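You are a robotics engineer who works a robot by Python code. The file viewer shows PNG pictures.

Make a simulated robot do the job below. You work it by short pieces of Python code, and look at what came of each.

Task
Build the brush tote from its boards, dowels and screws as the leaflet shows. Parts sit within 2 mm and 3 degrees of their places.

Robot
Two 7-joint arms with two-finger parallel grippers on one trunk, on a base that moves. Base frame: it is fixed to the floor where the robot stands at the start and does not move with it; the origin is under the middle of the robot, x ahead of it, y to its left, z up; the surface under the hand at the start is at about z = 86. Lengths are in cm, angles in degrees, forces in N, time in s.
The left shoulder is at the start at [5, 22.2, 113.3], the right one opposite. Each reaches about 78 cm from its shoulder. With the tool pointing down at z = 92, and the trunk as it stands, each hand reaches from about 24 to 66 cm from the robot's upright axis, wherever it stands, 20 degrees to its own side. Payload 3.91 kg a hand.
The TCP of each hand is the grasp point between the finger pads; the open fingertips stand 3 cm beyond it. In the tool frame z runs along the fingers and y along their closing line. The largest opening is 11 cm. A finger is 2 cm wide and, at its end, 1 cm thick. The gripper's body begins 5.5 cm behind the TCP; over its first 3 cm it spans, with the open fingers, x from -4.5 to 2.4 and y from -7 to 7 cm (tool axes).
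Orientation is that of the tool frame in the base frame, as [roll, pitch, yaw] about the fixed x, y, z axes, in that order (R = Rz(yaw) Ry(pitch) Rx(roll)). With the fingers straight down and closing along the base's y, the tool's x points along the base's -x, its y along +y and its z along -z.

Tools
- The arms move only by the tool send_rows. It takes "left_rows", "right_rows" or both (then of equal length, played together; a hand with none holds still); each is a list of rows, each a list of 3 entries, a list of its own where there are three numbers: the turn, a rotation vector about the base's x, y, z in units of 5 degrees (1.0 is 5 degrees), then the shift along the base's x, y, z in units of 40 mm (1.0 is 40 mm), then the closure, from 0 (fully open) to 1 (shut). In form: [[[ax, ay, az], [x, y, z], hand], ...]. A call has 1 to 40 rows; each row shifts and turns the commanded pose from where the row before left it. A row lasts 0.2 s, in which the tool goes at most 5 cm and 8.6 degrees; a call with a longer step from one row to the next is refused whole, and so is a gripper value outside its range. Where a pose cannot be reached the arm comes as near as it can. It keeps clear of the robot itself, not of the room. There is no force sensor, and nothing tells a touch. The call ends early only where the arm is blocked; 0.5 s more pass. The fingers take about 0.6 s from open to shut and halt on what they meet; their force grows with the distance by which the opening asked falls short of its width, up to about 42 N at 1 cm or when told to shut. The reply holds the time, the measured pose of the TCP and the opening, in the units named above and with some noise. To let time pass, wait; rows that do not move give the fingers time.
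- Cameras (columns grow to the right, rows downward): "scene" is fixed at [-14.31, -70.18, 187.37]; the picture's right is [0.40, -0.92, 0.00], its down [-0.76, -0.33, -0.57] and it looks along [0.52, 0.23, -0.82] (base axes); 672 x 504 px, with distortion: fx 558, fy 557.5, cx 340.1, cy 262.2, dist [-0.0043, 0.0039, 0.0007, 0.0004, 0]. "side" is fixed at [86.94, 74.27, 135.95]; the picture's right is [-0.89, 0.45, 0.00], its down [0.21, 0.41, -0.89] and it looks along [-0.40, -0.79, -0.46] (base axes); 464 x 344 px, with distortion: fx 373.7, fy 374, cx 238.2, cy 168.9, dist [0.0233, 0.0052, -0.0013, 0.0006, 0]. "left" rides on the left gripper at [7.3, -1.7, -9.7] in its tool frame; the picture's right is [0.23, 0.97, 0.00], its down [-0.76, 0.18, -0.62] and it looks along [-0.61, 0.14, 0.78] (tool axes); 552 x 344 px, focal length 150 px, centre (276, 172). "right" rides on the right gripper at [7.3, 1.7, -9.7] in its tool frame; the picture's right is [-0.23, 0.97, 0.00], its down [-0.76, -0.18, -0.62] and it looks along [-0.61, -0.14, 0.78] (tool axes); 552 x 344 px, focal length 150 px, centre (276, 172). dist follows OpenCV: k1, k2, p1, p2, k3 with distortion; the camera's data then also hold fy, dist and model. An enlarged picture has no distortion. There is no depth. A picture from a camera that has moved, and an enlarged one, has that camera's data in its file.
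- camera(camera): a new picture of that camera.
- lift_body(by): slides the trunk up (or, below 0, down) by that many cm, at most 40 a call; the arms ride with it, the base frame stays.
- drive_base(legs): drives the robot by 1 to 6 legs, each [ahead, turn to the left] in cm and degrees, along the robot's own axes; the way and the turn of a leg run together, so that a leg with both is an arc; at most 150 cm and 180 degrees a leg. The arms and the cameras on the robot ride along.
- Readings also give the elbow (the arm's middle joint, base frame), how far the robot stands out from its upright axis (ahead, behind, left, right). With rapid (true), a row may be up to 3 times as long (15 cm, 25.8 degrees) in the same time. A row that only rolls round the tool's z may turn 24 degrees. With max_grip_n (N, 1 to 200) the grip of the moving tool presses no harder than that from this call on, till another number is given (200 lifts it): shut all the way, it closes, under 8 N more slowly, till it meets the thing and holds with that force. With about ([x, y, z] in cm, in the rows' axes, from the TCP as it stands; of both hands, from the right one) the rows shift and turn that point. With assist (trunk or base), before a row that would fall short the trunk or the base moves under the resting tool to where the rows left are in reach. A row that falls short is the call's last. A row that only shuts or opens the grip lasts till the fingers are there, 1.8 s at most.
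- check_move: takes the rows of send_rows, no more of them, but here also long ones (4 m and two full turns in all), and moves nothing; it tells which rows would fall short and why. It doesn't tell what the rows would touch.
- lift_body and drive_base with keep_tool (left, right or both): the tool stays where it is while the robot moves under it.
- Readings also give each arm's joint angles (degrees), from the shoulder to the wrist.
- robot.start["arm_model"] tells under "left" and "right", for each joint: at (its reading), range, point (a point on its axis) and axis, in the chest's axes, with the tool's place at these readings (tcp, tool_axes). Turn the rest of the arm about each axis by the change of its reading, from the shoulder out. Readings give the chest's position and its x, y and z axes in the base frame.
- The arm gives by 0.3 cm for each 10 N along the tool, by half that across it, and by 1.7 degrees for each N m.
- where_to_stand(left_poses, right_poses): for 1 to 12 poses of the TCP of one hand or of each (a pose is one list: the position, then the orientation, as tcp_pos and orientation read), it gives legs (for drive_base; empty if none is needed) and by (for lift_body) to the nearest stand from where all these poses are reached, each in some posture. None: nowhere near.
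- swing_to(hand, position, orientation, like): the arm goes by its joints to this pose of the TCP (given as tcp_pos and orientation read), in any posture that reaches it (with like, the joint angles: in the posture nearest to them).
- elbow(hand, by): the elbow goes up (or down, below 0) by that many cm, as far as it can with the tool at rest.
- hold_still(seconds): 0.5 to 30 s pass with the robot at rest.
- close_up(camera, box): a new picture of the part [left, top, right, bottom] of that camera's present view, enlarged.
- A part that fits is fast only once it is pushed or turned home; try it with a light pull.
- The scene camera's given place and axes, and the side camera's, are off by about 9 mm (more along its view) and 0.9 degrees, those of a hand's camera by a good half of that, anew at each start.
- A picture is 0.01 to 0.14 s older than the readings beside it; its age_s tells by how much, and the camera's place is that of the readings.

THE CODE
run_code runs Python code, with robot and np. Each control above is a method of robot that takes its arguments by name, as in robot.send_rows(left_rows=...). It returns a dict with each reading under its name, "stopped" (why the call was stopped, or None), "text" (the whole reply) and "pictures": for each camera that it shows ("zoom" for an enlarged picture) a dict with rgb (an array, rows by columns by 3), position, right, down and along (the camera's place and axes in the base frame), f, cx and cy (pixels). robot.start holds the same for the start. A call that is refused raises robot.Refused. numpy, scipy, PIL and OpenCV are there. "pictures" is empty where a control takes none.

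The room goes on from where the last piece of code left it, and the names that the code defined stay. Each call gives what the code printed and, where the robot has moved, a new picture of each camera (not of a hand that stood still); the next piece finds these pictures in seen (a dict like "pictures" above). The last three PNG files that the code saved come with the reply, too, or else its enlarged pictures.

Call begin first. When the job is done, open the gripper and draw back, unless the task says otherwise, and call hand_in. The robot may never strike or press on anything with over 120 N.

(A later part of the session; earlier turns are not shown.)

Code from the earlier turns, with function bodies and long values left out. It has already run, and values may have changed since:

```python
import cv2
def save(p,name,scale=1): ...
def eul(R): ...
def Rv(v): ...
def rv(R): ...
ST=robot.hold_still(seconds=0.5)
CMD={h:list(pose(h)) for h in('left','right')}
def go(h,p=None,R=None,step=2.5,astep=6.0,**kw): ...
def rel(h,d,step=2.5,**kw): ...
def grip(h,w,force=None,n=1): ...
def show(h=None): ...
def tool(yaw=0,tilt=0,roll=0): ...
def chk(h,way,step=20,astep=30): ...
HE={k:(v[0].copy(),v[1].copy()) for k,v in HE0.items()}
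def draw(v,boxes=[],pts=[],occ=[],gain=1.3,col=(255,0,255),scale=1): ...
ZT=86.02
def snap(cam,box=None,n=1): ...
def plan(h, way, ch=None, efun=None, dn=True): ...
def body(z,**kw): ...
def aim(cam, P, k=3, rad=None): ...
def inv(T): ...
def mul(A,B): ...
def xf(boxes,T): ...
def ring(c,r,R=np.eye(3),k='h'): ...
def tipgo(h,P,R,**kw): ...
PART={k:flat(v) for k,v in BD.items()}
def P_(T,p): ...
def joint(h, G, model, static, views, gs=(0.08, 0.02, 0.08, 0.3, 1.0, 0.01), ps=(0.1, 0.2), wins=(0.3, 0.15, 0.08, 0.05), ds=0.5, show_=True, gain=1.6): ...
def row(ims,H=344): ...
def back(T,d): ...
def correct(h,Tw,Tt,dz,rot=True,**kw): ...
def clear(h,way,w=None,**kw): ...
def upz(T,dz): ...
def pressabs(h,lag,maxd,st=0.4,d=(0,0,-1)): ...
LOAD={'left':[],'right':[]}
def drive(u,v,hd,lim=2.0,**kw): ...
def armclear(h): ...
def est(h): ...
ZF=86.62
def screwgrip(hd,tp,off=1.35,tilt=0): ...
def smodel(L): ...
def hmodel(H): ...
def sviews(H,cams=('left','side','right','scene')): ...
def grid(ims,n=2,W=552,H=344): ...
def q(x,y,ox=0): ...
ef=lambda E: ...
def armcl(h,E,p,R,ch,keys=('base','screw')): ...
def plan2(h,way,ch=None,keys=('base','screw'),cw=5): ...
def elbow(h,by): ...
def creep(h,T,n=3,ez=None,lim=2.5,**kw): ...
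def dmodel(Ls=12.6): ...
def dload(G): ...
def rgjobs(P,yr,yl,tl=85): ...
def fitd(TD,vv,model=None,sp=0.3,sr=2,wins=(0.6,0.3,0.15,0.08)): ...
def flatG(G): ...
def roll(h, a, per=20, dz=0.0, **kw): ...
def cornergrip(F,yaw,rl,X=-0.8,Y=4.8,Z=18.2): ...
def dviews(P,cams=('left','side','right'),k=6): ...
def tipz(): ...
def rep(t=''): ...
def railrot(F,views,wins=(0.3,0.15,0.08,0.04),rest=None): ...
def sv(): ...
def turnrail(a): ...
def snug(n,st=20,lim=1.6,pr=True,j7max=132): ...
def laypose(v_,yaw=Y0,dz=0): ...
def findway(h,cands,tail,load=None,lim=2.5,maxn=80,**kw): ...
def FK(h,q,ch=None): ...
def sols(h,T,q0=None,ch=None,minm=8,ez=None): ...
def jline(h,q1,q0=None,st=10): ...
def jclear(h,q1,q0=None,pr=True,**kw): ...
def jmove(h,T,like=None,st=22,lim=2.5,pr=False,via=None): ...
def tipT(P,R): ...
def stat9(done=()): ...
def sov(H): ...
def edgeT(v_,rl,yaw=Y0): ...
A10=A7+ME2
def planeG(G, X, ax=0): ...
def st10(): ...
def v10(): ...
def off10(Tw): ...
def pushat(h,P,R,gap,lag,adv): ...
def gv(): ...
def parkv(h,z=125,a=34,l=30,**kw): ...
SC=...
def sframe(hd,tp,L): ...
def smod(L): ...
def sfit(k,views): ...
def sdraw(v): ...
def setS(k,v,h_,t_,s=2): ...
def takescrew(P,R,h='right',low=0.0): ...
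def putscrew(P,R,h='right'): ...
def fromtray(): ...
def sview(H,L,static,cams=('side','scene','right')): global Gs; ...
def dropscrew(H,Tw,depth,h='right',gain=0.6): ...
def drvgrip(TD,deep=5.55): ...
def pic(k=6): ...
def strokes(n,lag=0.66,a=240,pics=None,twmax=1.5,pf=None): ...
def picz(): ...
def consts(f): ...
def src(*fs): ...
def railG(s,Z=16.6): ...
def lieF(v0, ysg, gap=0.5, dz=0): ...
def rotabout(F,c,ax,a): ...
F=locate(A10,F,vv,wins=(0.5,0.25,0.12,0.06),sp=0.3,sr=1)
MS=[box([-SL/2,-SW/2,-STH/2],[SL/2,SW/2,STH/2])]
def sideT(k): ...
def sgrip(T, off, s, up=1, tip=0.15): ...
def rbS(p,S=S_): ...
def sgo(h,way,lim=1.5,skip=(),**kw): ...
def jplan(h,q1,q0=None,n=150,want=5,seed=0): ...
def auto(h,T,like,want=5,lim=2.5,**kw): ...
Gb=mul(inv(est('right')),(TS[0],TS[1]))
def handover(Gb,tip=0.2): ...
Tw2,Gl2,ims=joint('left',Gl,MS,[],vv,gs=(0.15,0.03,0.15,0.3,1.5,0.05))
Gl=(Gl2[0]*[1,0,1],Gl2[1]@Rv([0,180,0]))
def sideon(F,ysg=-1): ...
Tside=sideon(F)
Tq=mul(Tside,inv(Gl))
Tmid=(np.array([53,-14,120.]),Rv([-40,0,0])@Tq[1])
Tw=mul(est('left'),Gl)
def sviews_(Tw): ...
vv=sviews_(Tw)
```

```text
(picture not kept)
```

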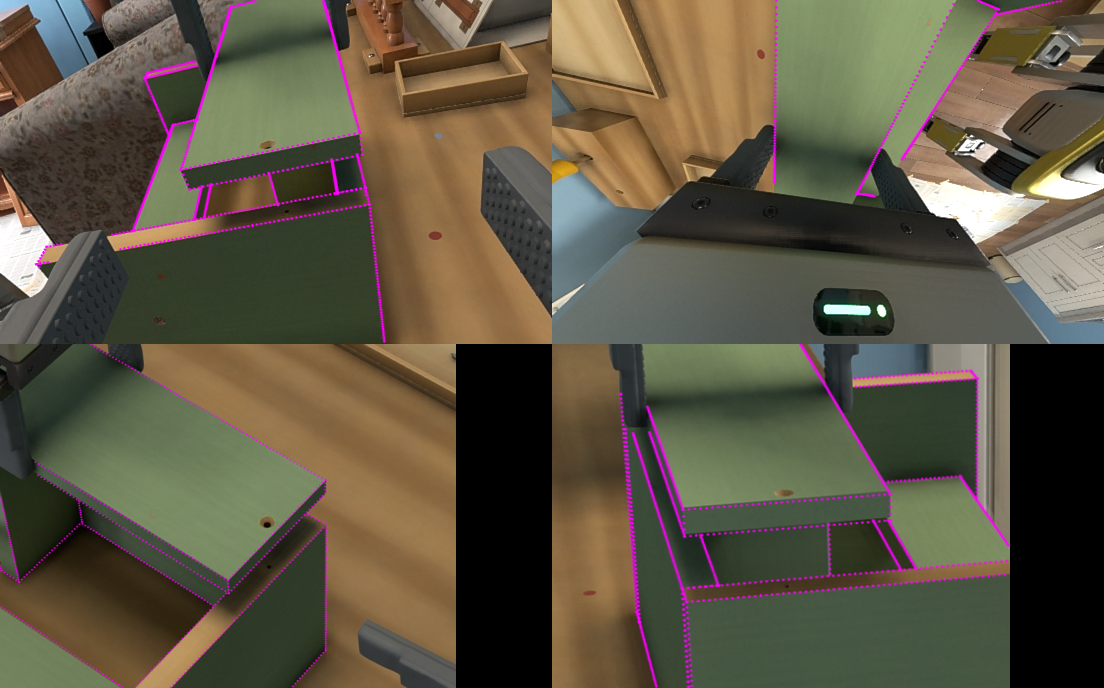

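```python
MSH=MS+[ring([s*14.8,0,0.6],0.41,k='h') for s in(1,-1)]
def pilots(F,ysg=-1): return [P_(F,[X,ysg*6.5,4.5]) for X in (-0.8,28.8)]
def statS(F,ysg=-1,model=None): return xf(model or A10,F)+[ring(p,0.14,k='h') for p in pilots(F,ysg)]
def hoff(Tw,Tt): return [ (P_(Tw,[s*14.8,0,-0.6])-P_(Tt,[s*14.8,0,-0.6])).round(2) for s in(-1,1)]
def smeas(ysg=-1,model=None):
    global Gl
    Tw=mul(est('left'),Gl)
    vv=[aim('right',P_(Tw,[-15,0,-1]),3),aim('right',P_(Tw,[-15,0,-1]),6),snap('left'),aim('scene',P_(Tw,[-13,0,-1]),6),aim('side',P_(Tw,[13,0,-1]),6),aim('scene',P_(Tw,[13,0,-1]),6)]
    Tw,Gl,ims=joint('left',Gl,MSH,statS(F,ysg,model),vv,gs=(0.1,0.02,0.06,0.2,0.5,0.03),wins=(0.25,0.12,0.06,0.04),ds=0.4)
    print(' hole offsets',hoff(Tw,Tside),'rot',rv(Tw[1]@Tside[1].T).round(2)); return Tw,ims
Tw,ims=smeas(); save(grid(ims),'a.png')
```

```text
joint n 1457 med 0.007 hand [ 0.03  0.01  0.05  0.18  0.15 -0.  ] grasp [ 0.06 -0.   -0.02 -0.29  0.06 -0.  ]
 hole offsets [array([-0.06, -0.04,  3.07]), array([-0.07, -0.04,  3.1 ])] rot [0.05 0.27 0.02]
at 2273 s; pictures: t.png, a.png
```

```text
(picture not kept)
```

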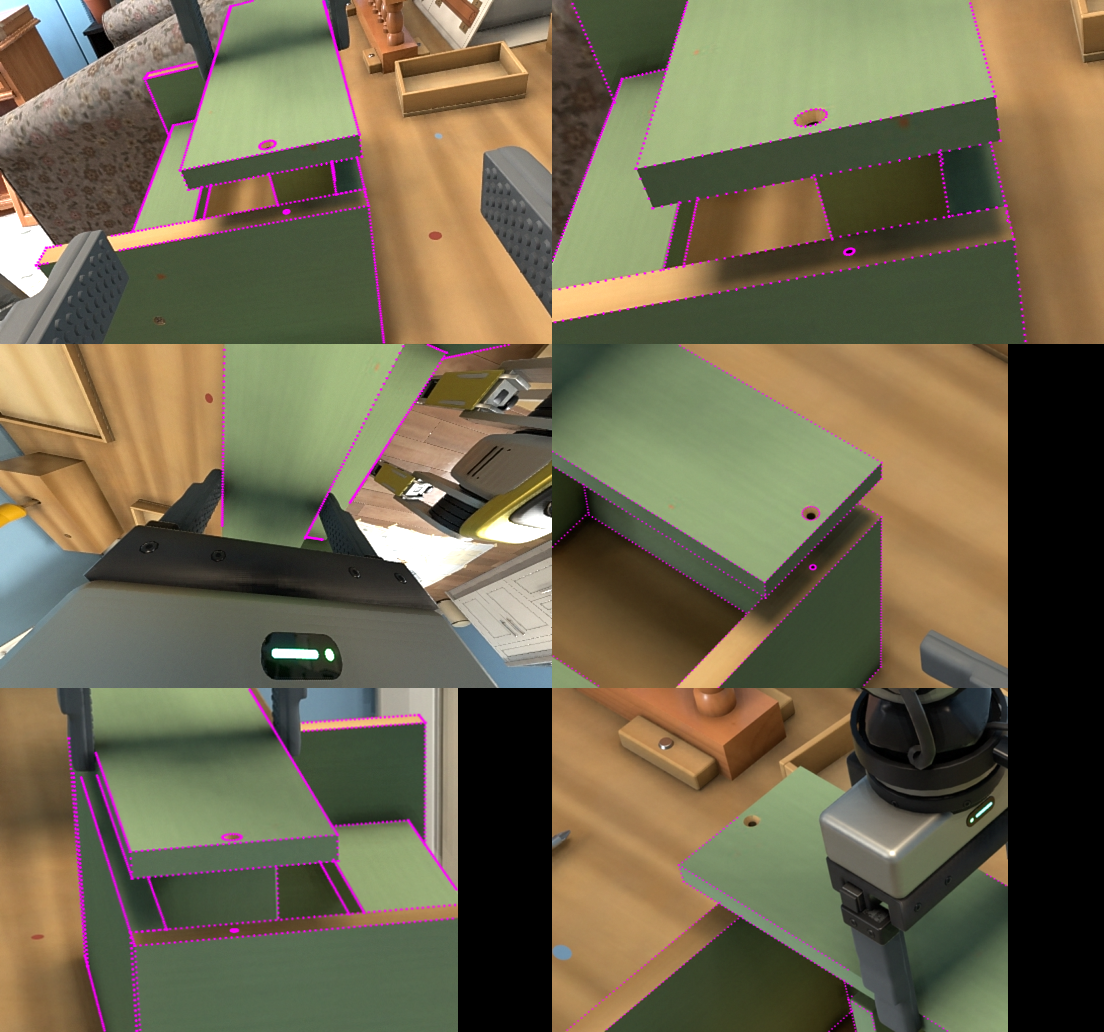

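```python
correct('left',Tw,Tside,0.4,step=0.7); show('left')
Tw,ims=smeas(); save(grid(ims),'a.png')
```

```text
left [ 53.44 -14.22 102.53] err [-0.09  0.07  0.04] [-0.   0.2  0. ] w 8.98 q [ 115   11 -128   82  -58   64  -36]
 joint n 1435 med 0.009 hand [ 0.02 -0.01 -0.02  0.16  0.28  0.07] grasp [ 0.09  0.   -0.03 -0.15  0.01 -0.01]
 hole offsets [array([-0.  , -0.07,  0.38]), array([-0.05, -0.06,  0.38])] rot [0.01 0.54 0.09]
at 2275 s; pictures: scene, left, side, t.png, a.png
```

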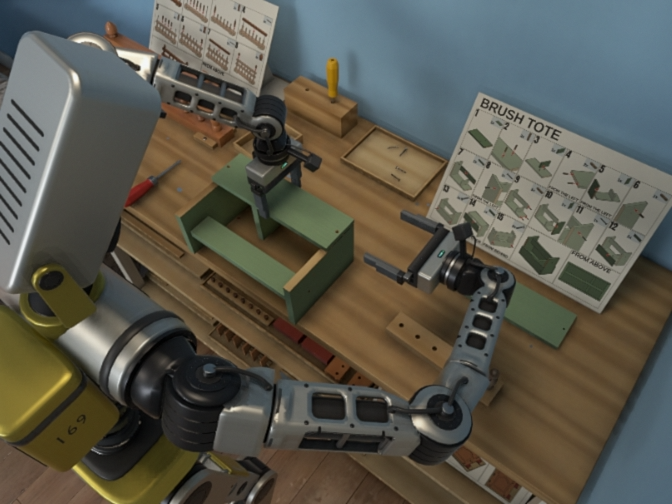

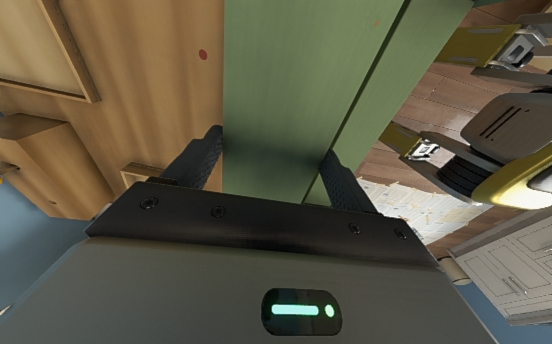

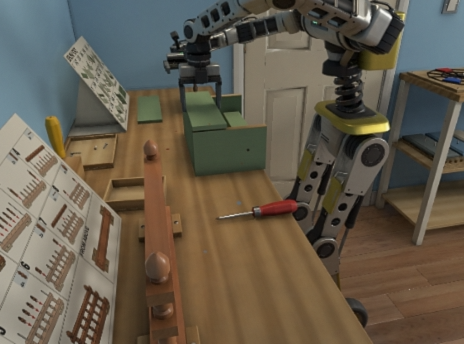

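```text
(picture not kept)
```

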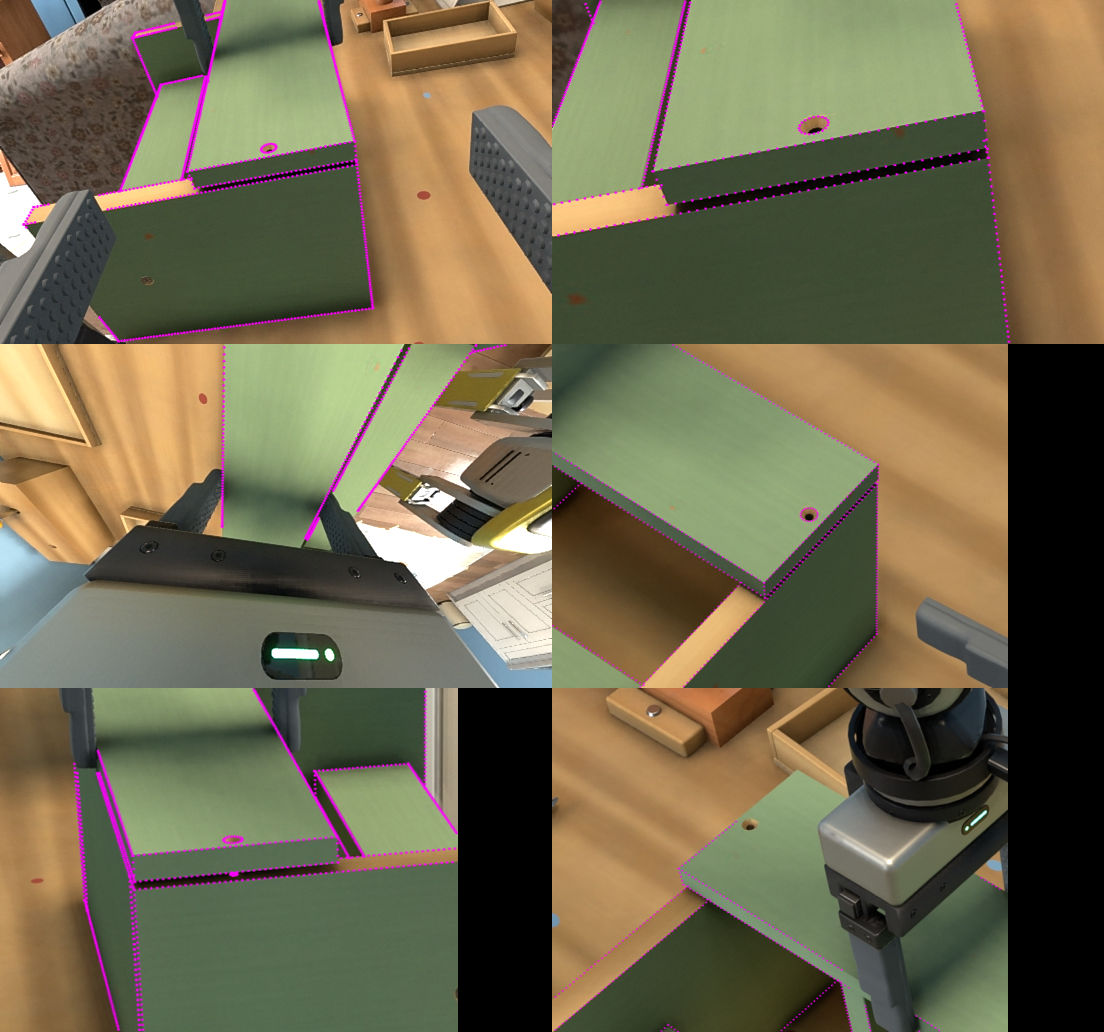

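```python
correct('left',Tw,Tside,0.15,step=0.3); show('left')
Tw,ims=smeas()
d=Tside[0]-Tw[0]; rel('left',[0.7*d[0],0.7*d[1],-0.15],step=0.3,free=False); show('left')
log=pressabs('left',0.12,0.4,st=0.1); show('left')
Tw,ims=smeas(); save(grid(ims),'a.png')
```

```text
left [ 53.37 -14.15 102.42] err [-0.16  0.07  0.16] [-0.1  0.   0.1] w 8.98 q [ 115   11 -128   83  -59   63  -35]
 joint n 1409 med 0.008 hand [-0.03  0.01 -0.06  0.26  0.32  0.03] grasp [-0.01  0.    0.   -0.08  0.04 -0.  ]
 hole offsets [array([-0.1 ,  0.04,  0.19]), array([-0.11,  0.04,  0.19])] rot [-0.01  0.01  0.02]
left [ 53.6 -14.1 102.2] err [0.   0.14 0.09] [-0.1  0.   0.1] w 8.98 q [ 115   11 -128   82  -59   64  -35]
 (adv,lag) 0.02,0.17
left [ 53.61 -14.11 102.18] err [0.01 0.14 0.17] [-0.1  0.1  0.1] w 8.98 q [ 114   11 -128   82  -59   64  -35]
 joint n 1369 med 0.009 hand [-0.06 -0.02  0.04  0.19  0.24  0.09] grasp [-0.   -0.01 -0.02 -0.01  0.02  0.  ]
 hole offsets [array([0.1 , 0.02, 0.1 ]), array([0.05, 0.02, 0.04])] rot [-0.11  0.    0.08]
at 2276 s; pictures: scene, left, side, t.png, a.png
```

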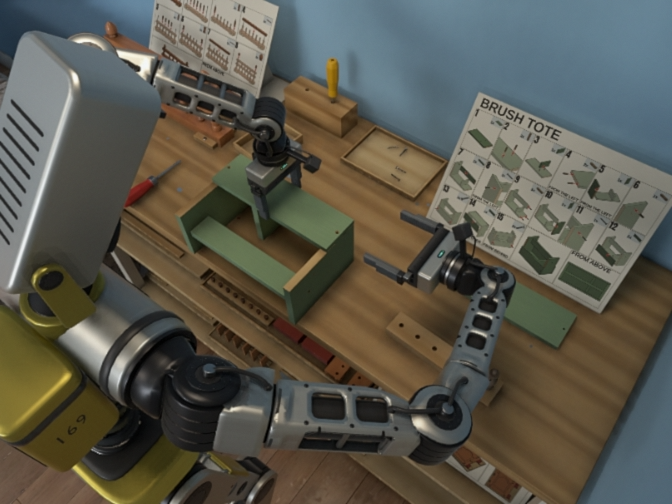

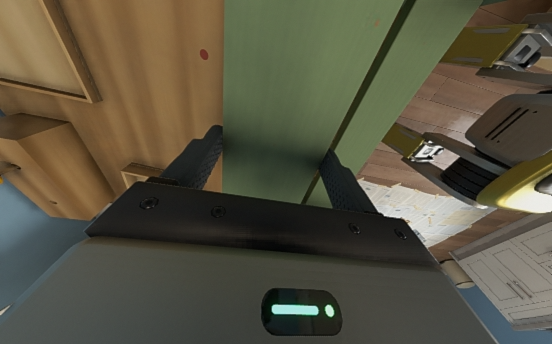

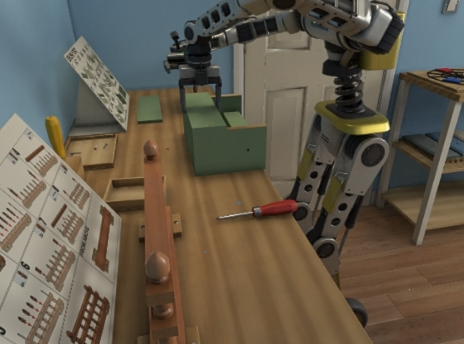

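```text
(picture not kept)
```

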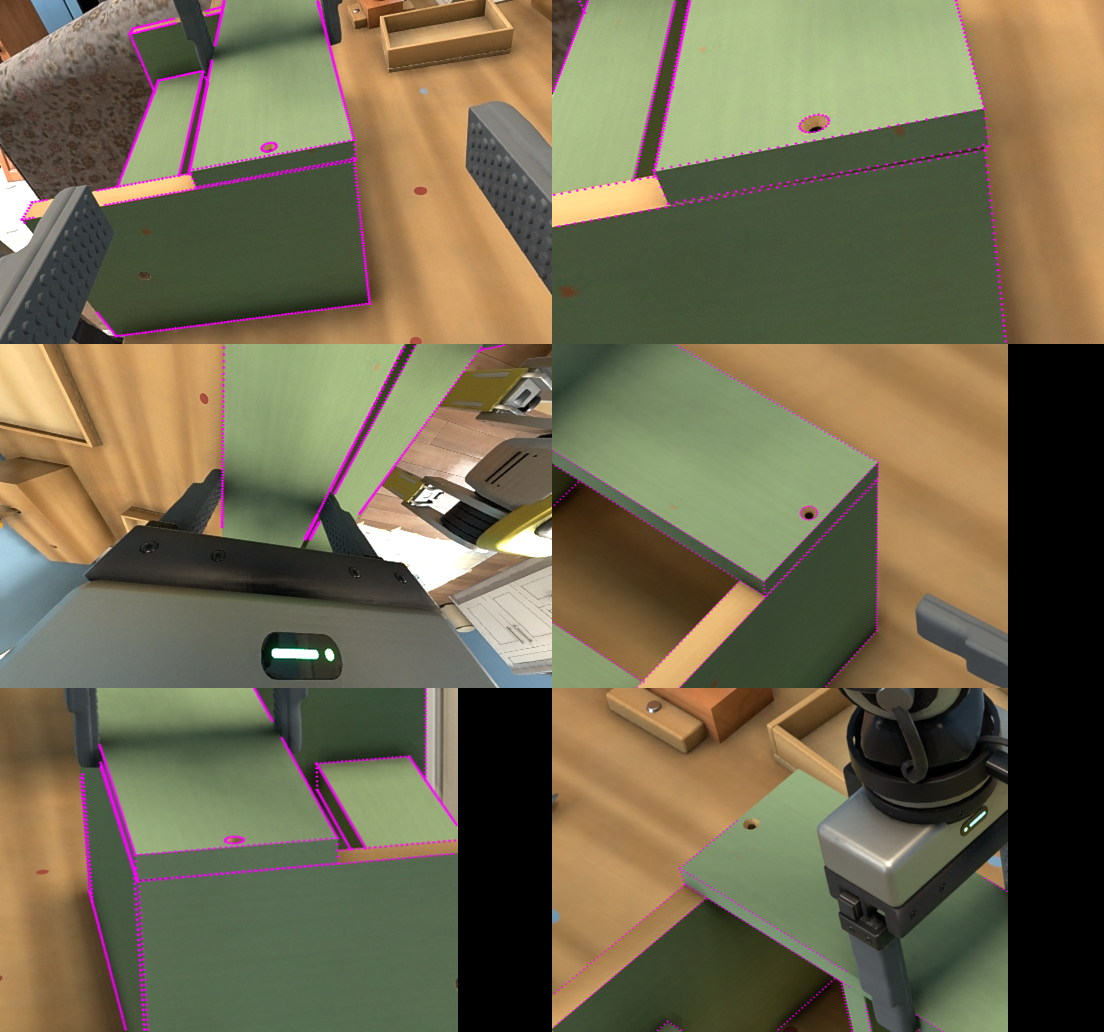

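```python
for k in range(3):
    d=Tside[0]-Tw[0]
    if abs(d[0])<0.03: break
    rel('left',[np.sign(d[0])*max(abs(d[0])*0.8,0.06),0,0],step=0.3,free=False); show('left'); Tw,ims=smeas()
log=pressabs('left',0.27,0.4,st=0.1); show('left')
Tw,ims=smeas(); save(grid(ims),'a.png')
```

```text
left [ 53.43 -14.28 102.14] err [-0.11 -0.04  0.13] [-0.1  0.4  0.1] w 8.98 q [ 114   11 -128   82  -59   64  -35]
 joint n 1284 med 0.010 hand [ 0.01  0.01  0.06 -0.08  0.03 -0.03] grasp [-0.01  0.01 -0.   -0.06 -0.25 -0.01]
 hole offsets [array([-0.02, -0.06,  0.09]), array([-0.01, -0.06,  0.03])] rot [-0.11  0.06 -0.03]
 (adv,lag) 0.00,0.23 0.01,0.32
left [ 53.43 -14.28 102.13] err [-0.11 -0.04  0.32] [-0.1  0.4  0.1] w 8.98 q [ 114   11 -128   82  -59   64  -35]
 joint n 1267 med 0.009 hand [ 0.02  0.01  0.11 -0.06  0.05 -0.01] grasp [-0.01  0.    0.   -0.03  0.05 -0.01]
 hole offsets [array([-0.01, -0.06,  0.07]), array([-0.02, -0.06,  0.  ])] rot [-0.14  0.11  0.  ]
at 2278 s; pictures: scene, side, t.png, a.png
```

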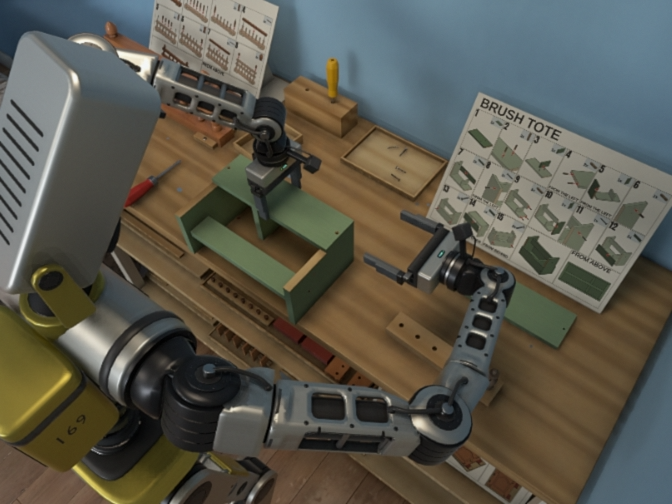

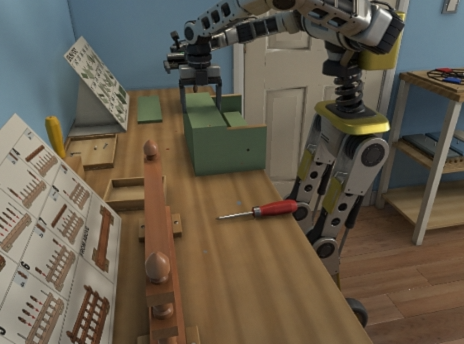

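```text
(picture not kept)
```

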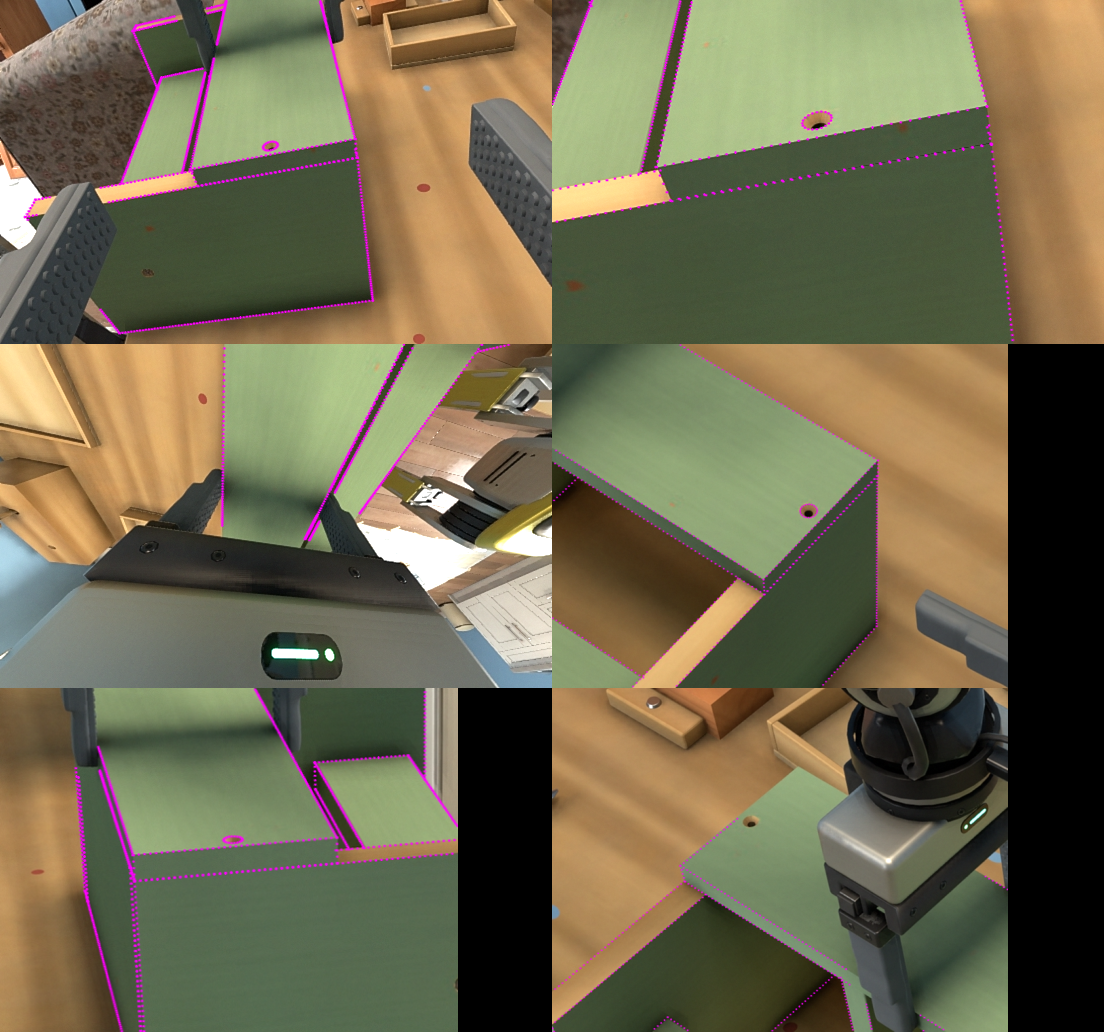

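```python
rel('left',[0,0,0.15],step=0.2,free=False); grip('left',9.4,n=2); grip('left',10.6); LOAD['left']=[]
rel('left',[0,0,4],step=1); rel('left',[0,0,8]); show('left')
PART['base']=xf(A10,F)+xf(MS,Tside)
HH=[P_(Tside,[s*14.8,0,0.6]) for s in(-1,1)]; print(HH, HE['right'][0],HE['left'][0])
def overhole(h,H,yaw,ht=13,tilt=0):
    R=tool(yaw,tilt,180); return H+[0,0,ht]-R@HE[h][0],R
for h,H,yaws in (('left',HH[1],(-90,-60,-30,0)),('right',HH[0],(90,60,30,0))):
    for y in yaws:
        T=overhole(h,H,y,14); print(h,y,T[0].round(1),plan(h,[T])[:2],round(clear(h,[T],pr=False,other=False),1),chk(h,[upz(T,6),T],10,20)[:40])
```

```text
left [ 53.49 -14.35 114.11] err [-0.02 -0.09  0.11] [ 0.3 -0.1  0.2] w 10.68 q [ 125   12 -121   78  -52   78  -39]
[array([ 53.219, -29.038, 100.22 ]), array([ 53.772,   0.557, 100.22 ])] [ 7.134  1.327 -8.549] [ 6.786 -1.646 -9.606]
left -90 [ 52.1   7.3 104.6] (32.3, array([ 106.,   51., -110.,   94.,  100.,  -83.,  131.])) 5.2 every row is in reach
left -60 [ 49.    5.6 104.6] (32.9, array([ 108.,   53., -111.,  103.,  -81.,   82.,  -12.])) 2.6 every row is in reach
left -30 [ 47.1   2.5 104.6] (33.3, array([ 108.,   51., -109.,  108.,  -81.,   82.,   25.])) 3.0 every row is in reach
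left 0 [ 47.   -1.1 104.6] (33.4, array([ 106.,   46., -107.,  108.,   99.,  -82., -120.])) 1.8 every row is in reach
right 90 [ 51.9 -36.2 105.7] (35.2, array([ 109.,   36., -112.,   94.,  -75.,   79.,  -36.])) 5.8 every row is in reach
right 60 [ 48.5 -34.6 105.7] (35.4, array([ 111.,   37., -112.,  103.,  -76.,   78.,    1.])) 3.7 every row is in reach
right 30 [ 46.4 -31.5 105.7] (37.1, array([ 110.,   34., -110.,  106.,  -76.,   78.,   38.])) 3.8 every row is in reach
right 0 [ 46.1 -27.7 105.7] (36.9, array([ 109.,   28., -108.,  104.,  -76.,   78.,   72.])) 3.0 every row is in reach
at 2282 s; pictures: scene, left, side
```

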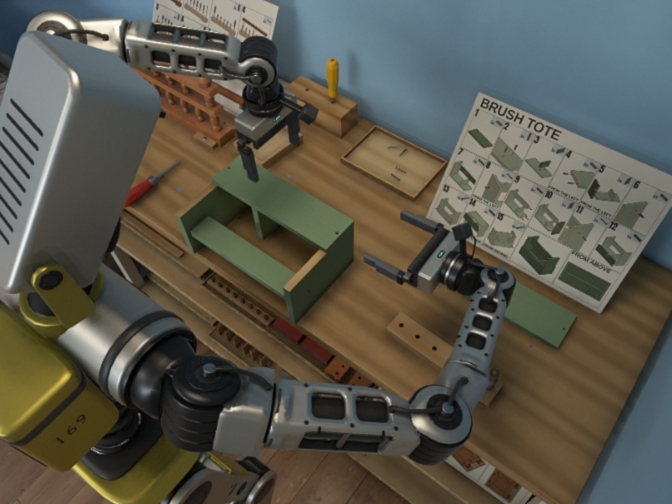

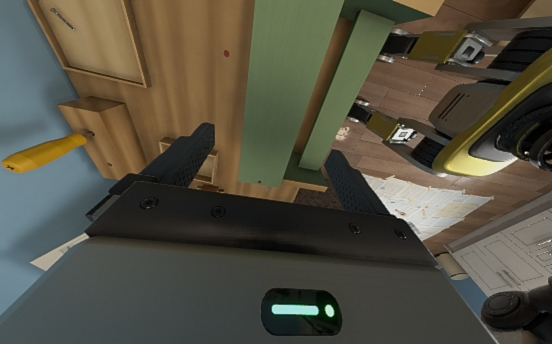

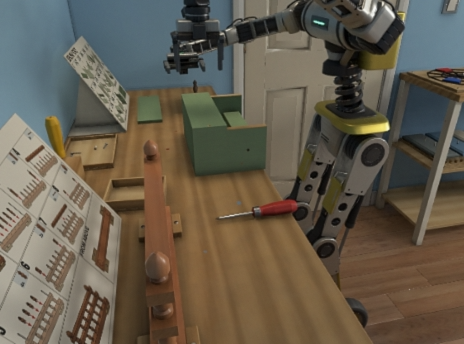

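```python
TL=overhole('left',HH[1],-90,11,3); TR=overhole('right',HH[0],90,11,3)
sgo('left',[upz(TL,9),TL],lim=2)
sgo('right',[(np.array([53,-41,110.]),tool(90,45,180)),upz(TR,6),TR],lim=2)
def holepic(h,H,half=0.9,s=200,n=4,g=0.55):
    acc=0
    for k in range(n):
        v=aim(h,H,6); 
        a=np.linspace(half,-half,int(2*half*s)); U,Vv=np.meshgrid(a,a,indexing='ij')
        X=np.stack([H[0]+U,H[1]+Vv,np.full(U.shape,H[2])],-1).reshape(-1,3)
        q_=v.proj(X).reshape(U.shape+(2,)).astype(np.float32); acc=acc+cv2.remap(v.rgb,q_[...,0],q_[...,1],cv2.INTER_CUBIC).astype(float)/n
    print(h,'cam-hole',(v.ext()[0]-H).round(2))
    return (255*(acc/acc.max()).clip(0,1)**g).astype(np.uint8)
save(np.hstack([holepic('left',HH[1]),holepic('right',HH[0])]),'a.png',1.5)
```

```text
left [ 52.16   6.85 101.36] err [0.04 0.02 0.09] [-0.2  0.1  0.2] w 10.68 q [ 112   49 -124   94  -74   71  -52]
right [ 51.71 -35.9  102.16] err [-0.16 -0.16 -0.13] [0.1 0.3 0. ] w 11.02 q [  99   39 -103   95  -82   80  -35]
left cam-hole [ 0.05  0.02 11.08]
right cam-hole [-0.11 -0.15 10.89]
at 2289 s; pictures: scene, right, left, side, t.png, a.png
```

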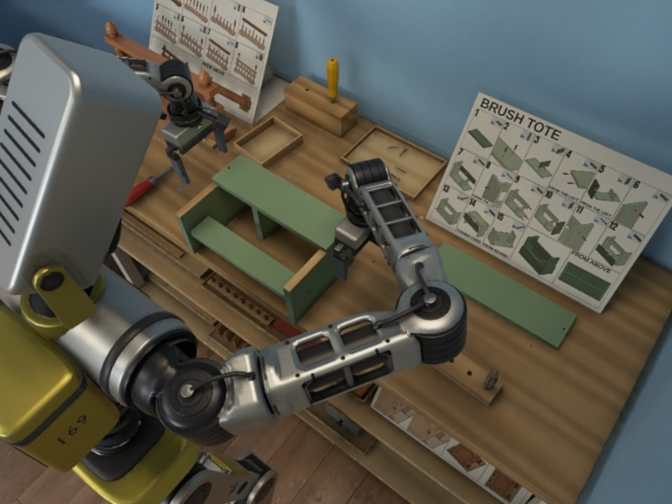

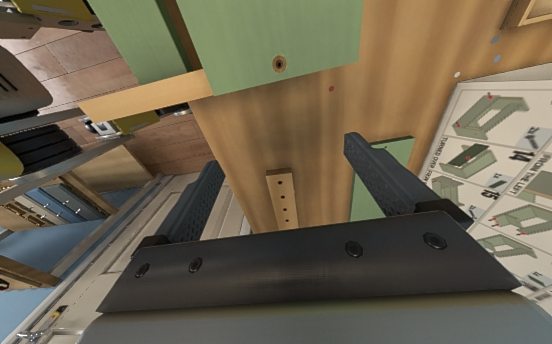

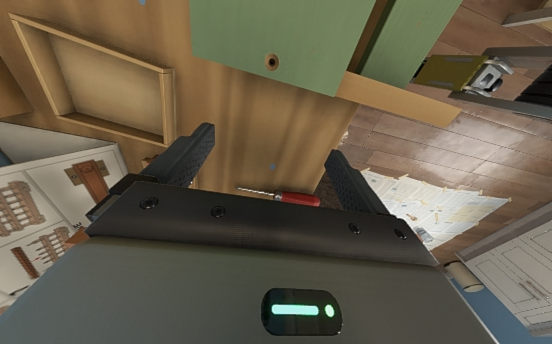

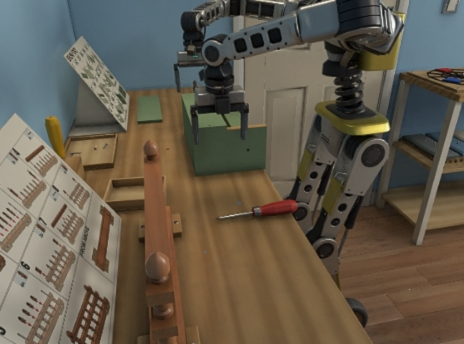

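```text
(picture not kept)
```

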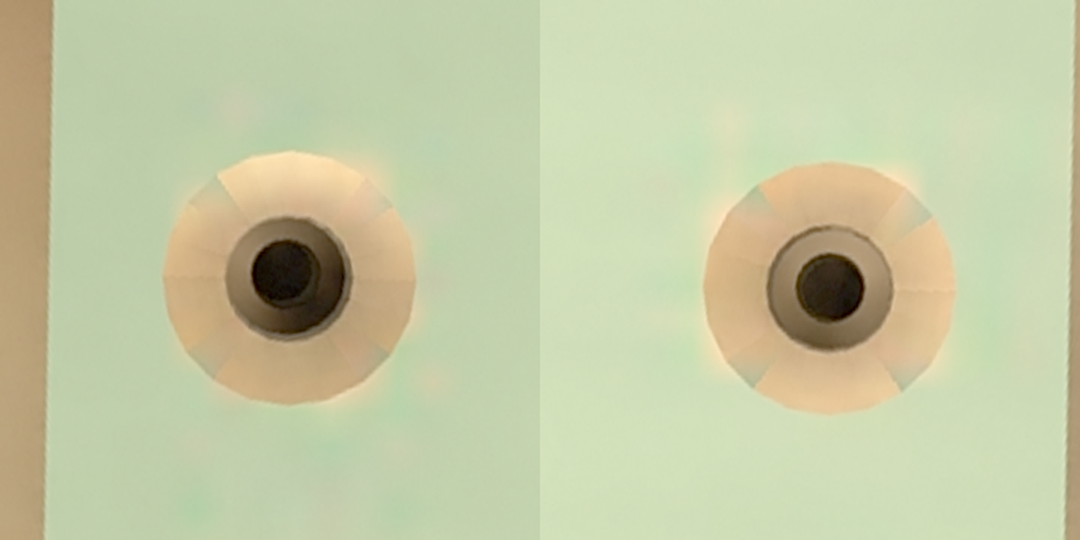

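```python
sgo('left',upz(CMD['left'],14)); sgo('right',upz(CMD['right'],14))
grip('left',4); grip('right',2.0)
parkv('left',z=122); parkv('right',z=122,a=37,l=29)
drive(7.3,-20,68); body(117); show()
print(SC)
```

```text
left [ 52.16   6.86 115.36] err [0.04 0.03 0.09] [-0.2  0.2  0.1] w 10.68 q [ 124   48 -116   89  -65   89  -54]
right [ 51.8  -35.71 116.42] err [-0.06  0.03  0.12] [0.1 0.1 0. ] w 11.02 q [112  37 -96  89 -70  95 -38]
left [ 38.82  10.91 122.06] err [0.07 0.22 0.06] [-0.3 -0.5 -0. ] w 4.06 q [ 152   69 -121  117  -64  101   46]
right [ 41.9  -48.32 122.  ] err [ 0.05 -0.01  0.  ] [0.2 0.1 0. ] w 2.04 q [ 131   64 -101  112  -68  104   48]
base [  7.2 -20.3  68.2] ([[0.0, -14.0], [3.0, 0.0], [0.0, 82.0]], np.float64(14.1), 'rwall')
chest [  7.246 -20.303 117.07 ] [46.0, 29.3, 56.2, 54.8]
left [ -8.55  22.64 117.16] err [0. 0. 0.] [0. 0. 0.] w 4.06 q [ 152   69 -121  117  -64  101   46]
right [ 47.47   3.8  117.13] err [0. 0. 0.] [0. 0. 0.] w 2.04 q [ 131   64 -101  112  -68  104   48]
{'S1': (array([ 86.2 , -22.25,  87.  ]), array([ 86.2 , -25.25,  86.79]), 3.0), 'S2': (array([ 82.986, -25.254,  87.   ]), array([ 83.717, -22.319,  86.79 ]), 3.0), 'S3': (array([ 92.5 , -18.75,  87.  ]), array([ 90.45, -16.45,  86.79]), 3.0), 'S4': (array([ 93.25, -20.7 ,  87.  ]), array([ 90.25, -20.7 ,  86.79]), 3.0)}
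at 2308 s; pictures: scene, right, left, side
```

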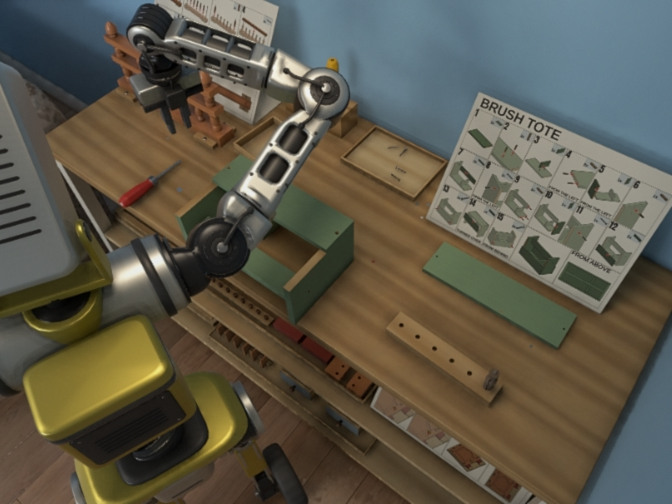

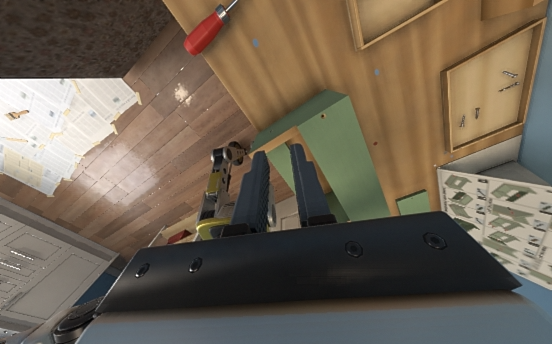

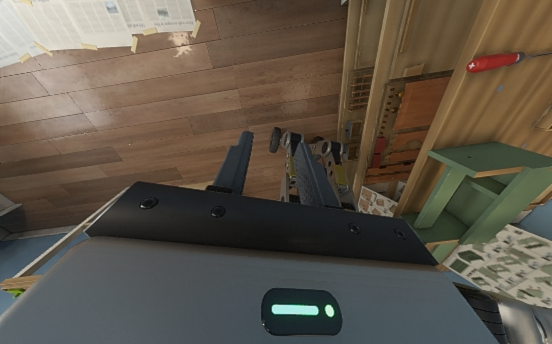

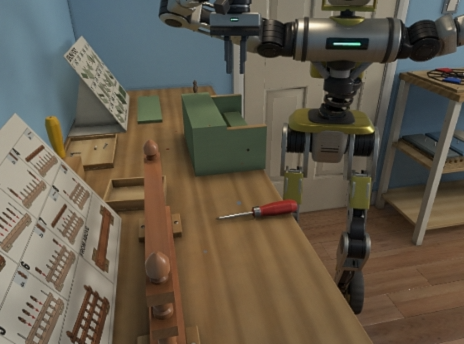

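```python
sgo('right',[(np.array([66,-4,116.]),tool(60,5,180)),(np.array([78,-14,106.]),tool(55,0,180)),(np.array([81,-22,97.]),tool(50,0,180))]); print(armclear('right'))
v=aim('right',np.array([88,-21,ZF]),2.6); vS=v
save(sdraw(v),'a.png',2)
```

```text
right [ 80.91 -21.92  96.86] err [-0.05  0.05 -0.08] [-0.1  0.1  0.2] w 2.04 q [ 120  100 -113   66  -97   94  -15]
(np.float64(8.1), 'leafc')
at 2313 s; pictures: scene, right, side, t.png, a.png
```

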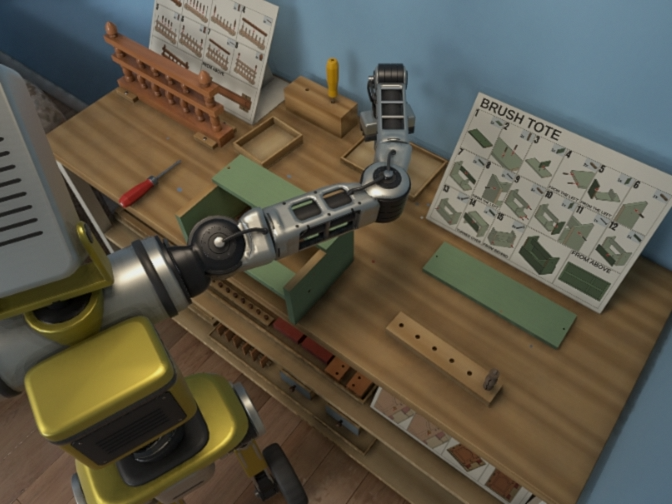

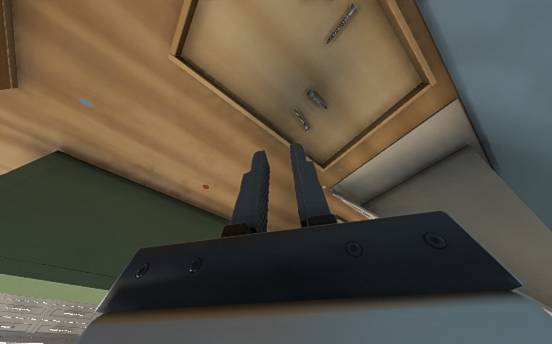

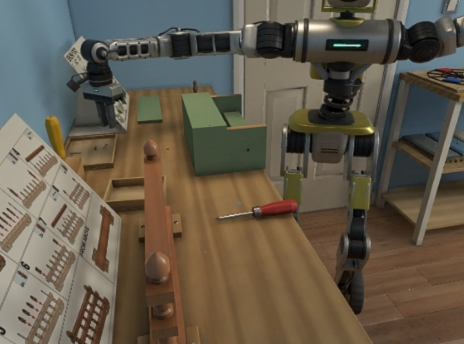

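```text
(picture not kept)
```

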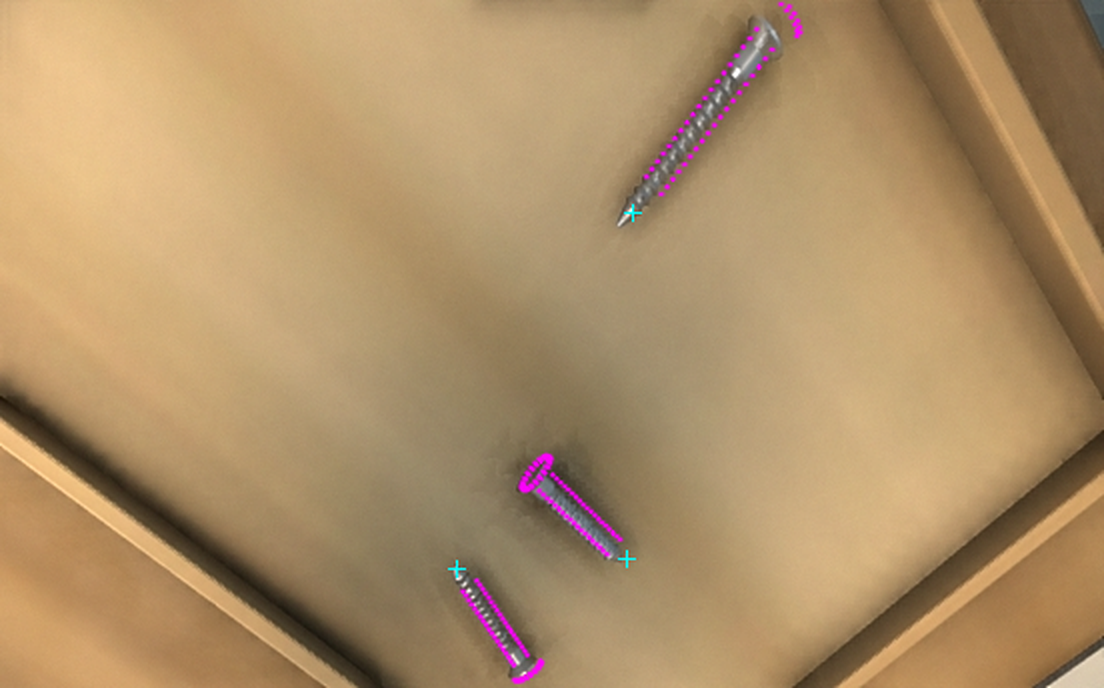

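```python
setS('S1',vS,(535,471),(624,561)); setS('S2',vS,(528,672),(456,570)); setS('S4',vS,(768,34),(619,226))
P,R=screwgrip(SC['S2'][1],SC['S2'][0],off=1.6); print(P,eul(R))
print(clear('right',[CMD['right'],tipT(P+[0,0,5],R),tipT(P+[0,0,0.3],R)],w=1.2,skip=('tray','table')))
tipgo('right',P+[0,0,5],R)
ims=takescrew(P,R); save(row(ims),'a.png')
```

```text
S1 [ 86.22 -22.24  87.  ] [ 86.14 -25.24  86.79] 3.0
S2 [ 82.96 -25.29  87.  ] [ 83.66 -22.32  86.79] 3.06
S4 [ 92.98 -20.7   87.  ] [ 89.98 -20.65  86.79] 3.01
[ 83.297 -23.878  86.62 ] [180.      0.     76.743]
3.9000000000000057
 (adv,lag) 0.06,0.00 0.27,-0.01 0.58,-0.12 0.63,0.03 0.63,0.23 0.63,0.40
floor [-0.06 -0.03 -0.1 ]
w 0.28 0.3
at 2322 s; pictures: scene, right, side, t.png, a.png
```

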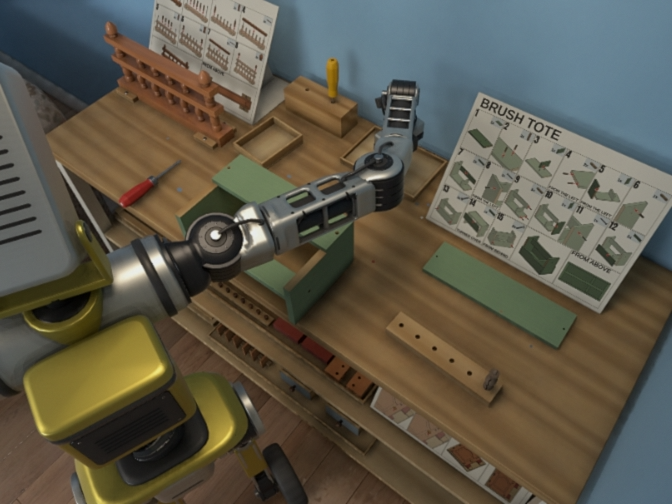

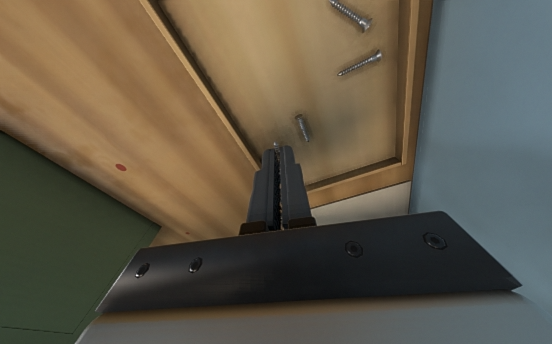

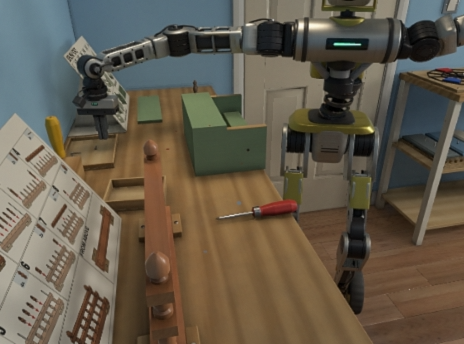

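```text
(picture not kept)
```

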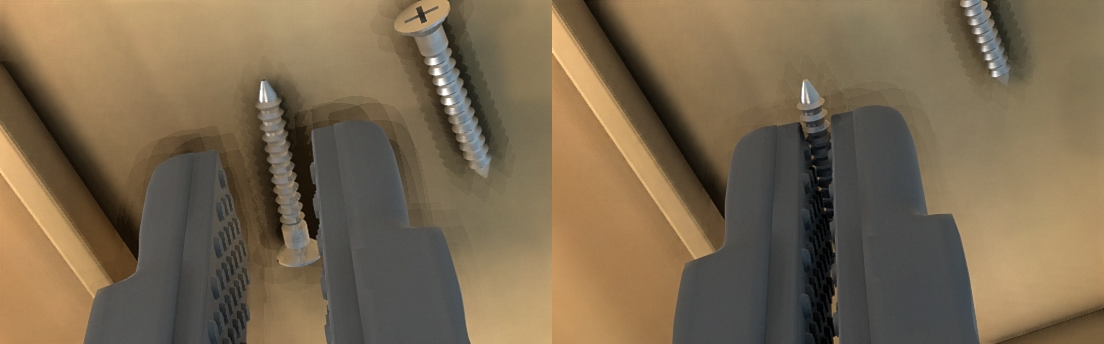

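```python
Pd=np.array([68.5,-8,ZT]); Rd=tool(90,0,180)
sgo('right',[upz(CMD['right'],3),tipT(Pd+[0,0,6],Rd)],skip=('tray',)); print(armclear('right'))
tipgo('right',Pd+[0,0,2],Rd,step=1.5); print(armclear('right'))
putscrew(Pd,Rd)
v=aim('right',Pd,4); vS=v
SC['S2']=(Pd+[0,-1.45,0.38],Pd+[0,1.55,0.17],3.0)
save(sdraw(v),'a.png',2)
```

```text
right [68.33 -7.92 94.89] err [-0.14  0.07 -0.11] [ 0.4 -0.  -0.4] w 0.3 q [ 103   94 -108   97  -92   85  -18]
(np.float64(10.2), 'base')
(np.float64(8.3), 'base')
 (adv,lag) 0.10,0.02 0.34,-0.02 0.43,0.09 0.43,0.29
at 2332 s; pictures: scene, right, side, t.png, a.png
```

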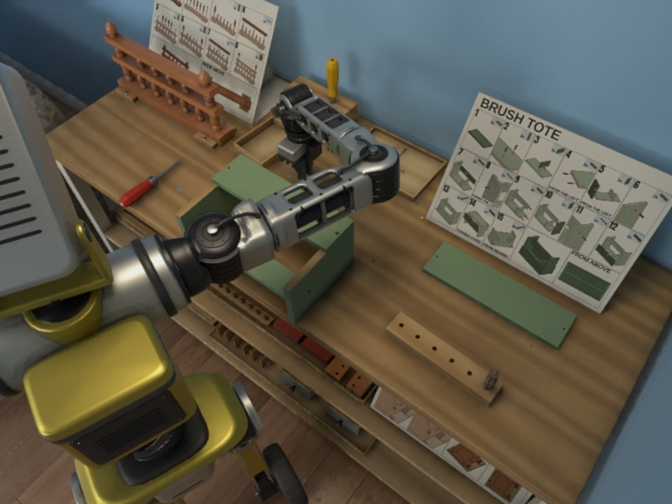

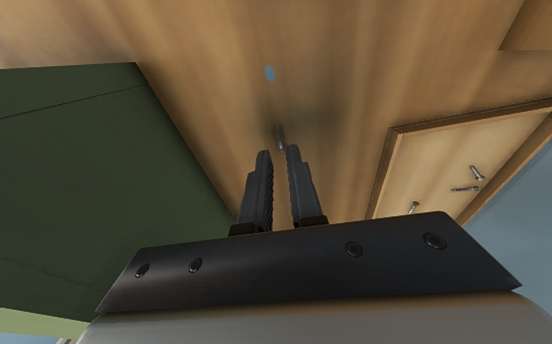

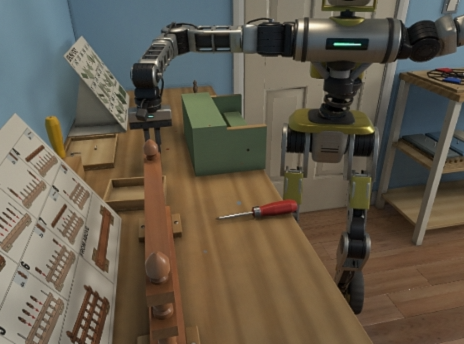

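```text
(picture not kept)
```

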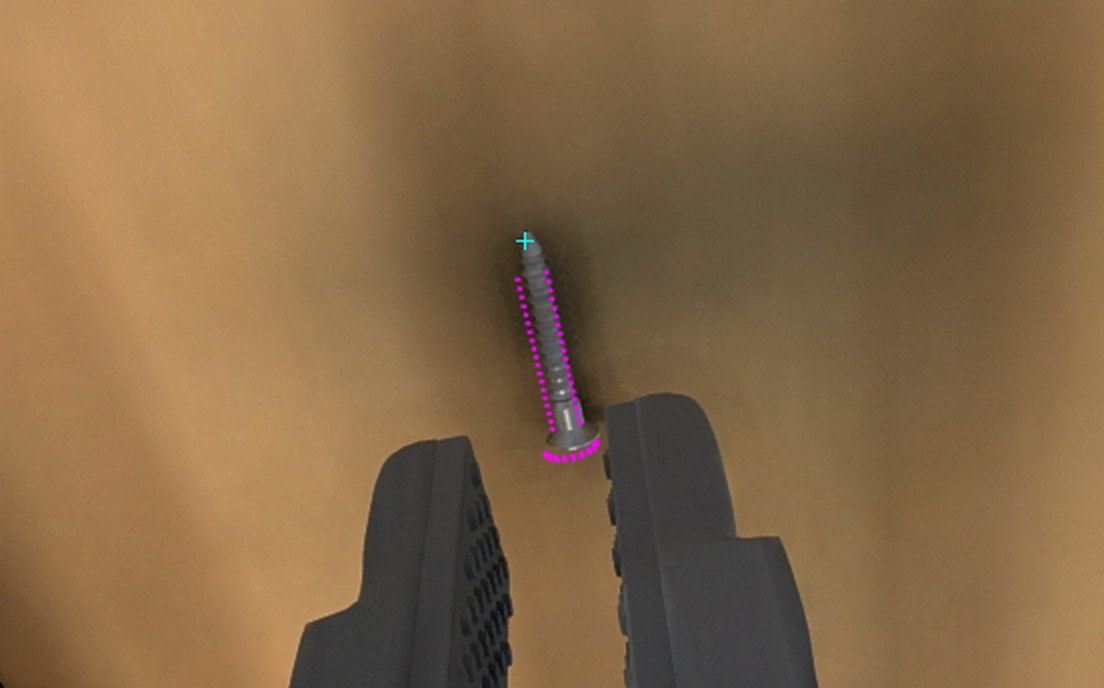

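```python
def tiltgrip(hd,tp,t,off=1.7):
    d=(hd-tp)*[1,1,0];d/=np.linalg.norm(d);yaw=np.degrees(np.arctan2(-d[1],-d[0]));P=hd-off*d;P[2]=ZF+np.sin(np.radians(t))*0.9
    return P,tool(yaw,-t,180)
for k in ('S4','S3'):
    for t in (6,10,14,18):
        P,R=tiltgrip(SC[k][0],SC[k][1],t,1.6); w_=[tipT(P+[-3,0,7],R),tipT(P+[0,0,3],R),tipT(P,R)]
        print(k,t,plan('right',w_)[:2],round(clear('right',w_,w=1.2,skip=('tray','table'),pr=False),1),chk('right',[(np.array([78,-16,100.]),tool(130,0,180))]+w_,10,20)[:50])
```

```text
S4 6 (-99, None) 0.7 right hand would fall short: row 6, 7 (row 6: join
S4 10 (14.9, array([  98.,   42.,  102.,   49., -103.,  -71.,  -21.])) 1.4 every row is in reach
S4 14 (32.9, array([ 95.,  38.,  99.,  57., -94., -70., -25.])) 2.0 every row is in reach
S4 18 (42.7, array([ 95.,  34.,  99.,  63., -90., -66., -30.])) 2.7 every row is in reach
S3 6 (-99, None) -3.3 right hand would fall short: row 5, 6 (row 5: the 
S3 10 (-99, None) -2.8 right hand would fall short: row 5, 6 (row 5: the 
S3 14 (-99, None) -2.4 right hand would fall short: row 5, 6 (row 5: the 
S3 18 (-99, None) -2.0 every row is in reach
at 2332 s; pictures: scene, side
```

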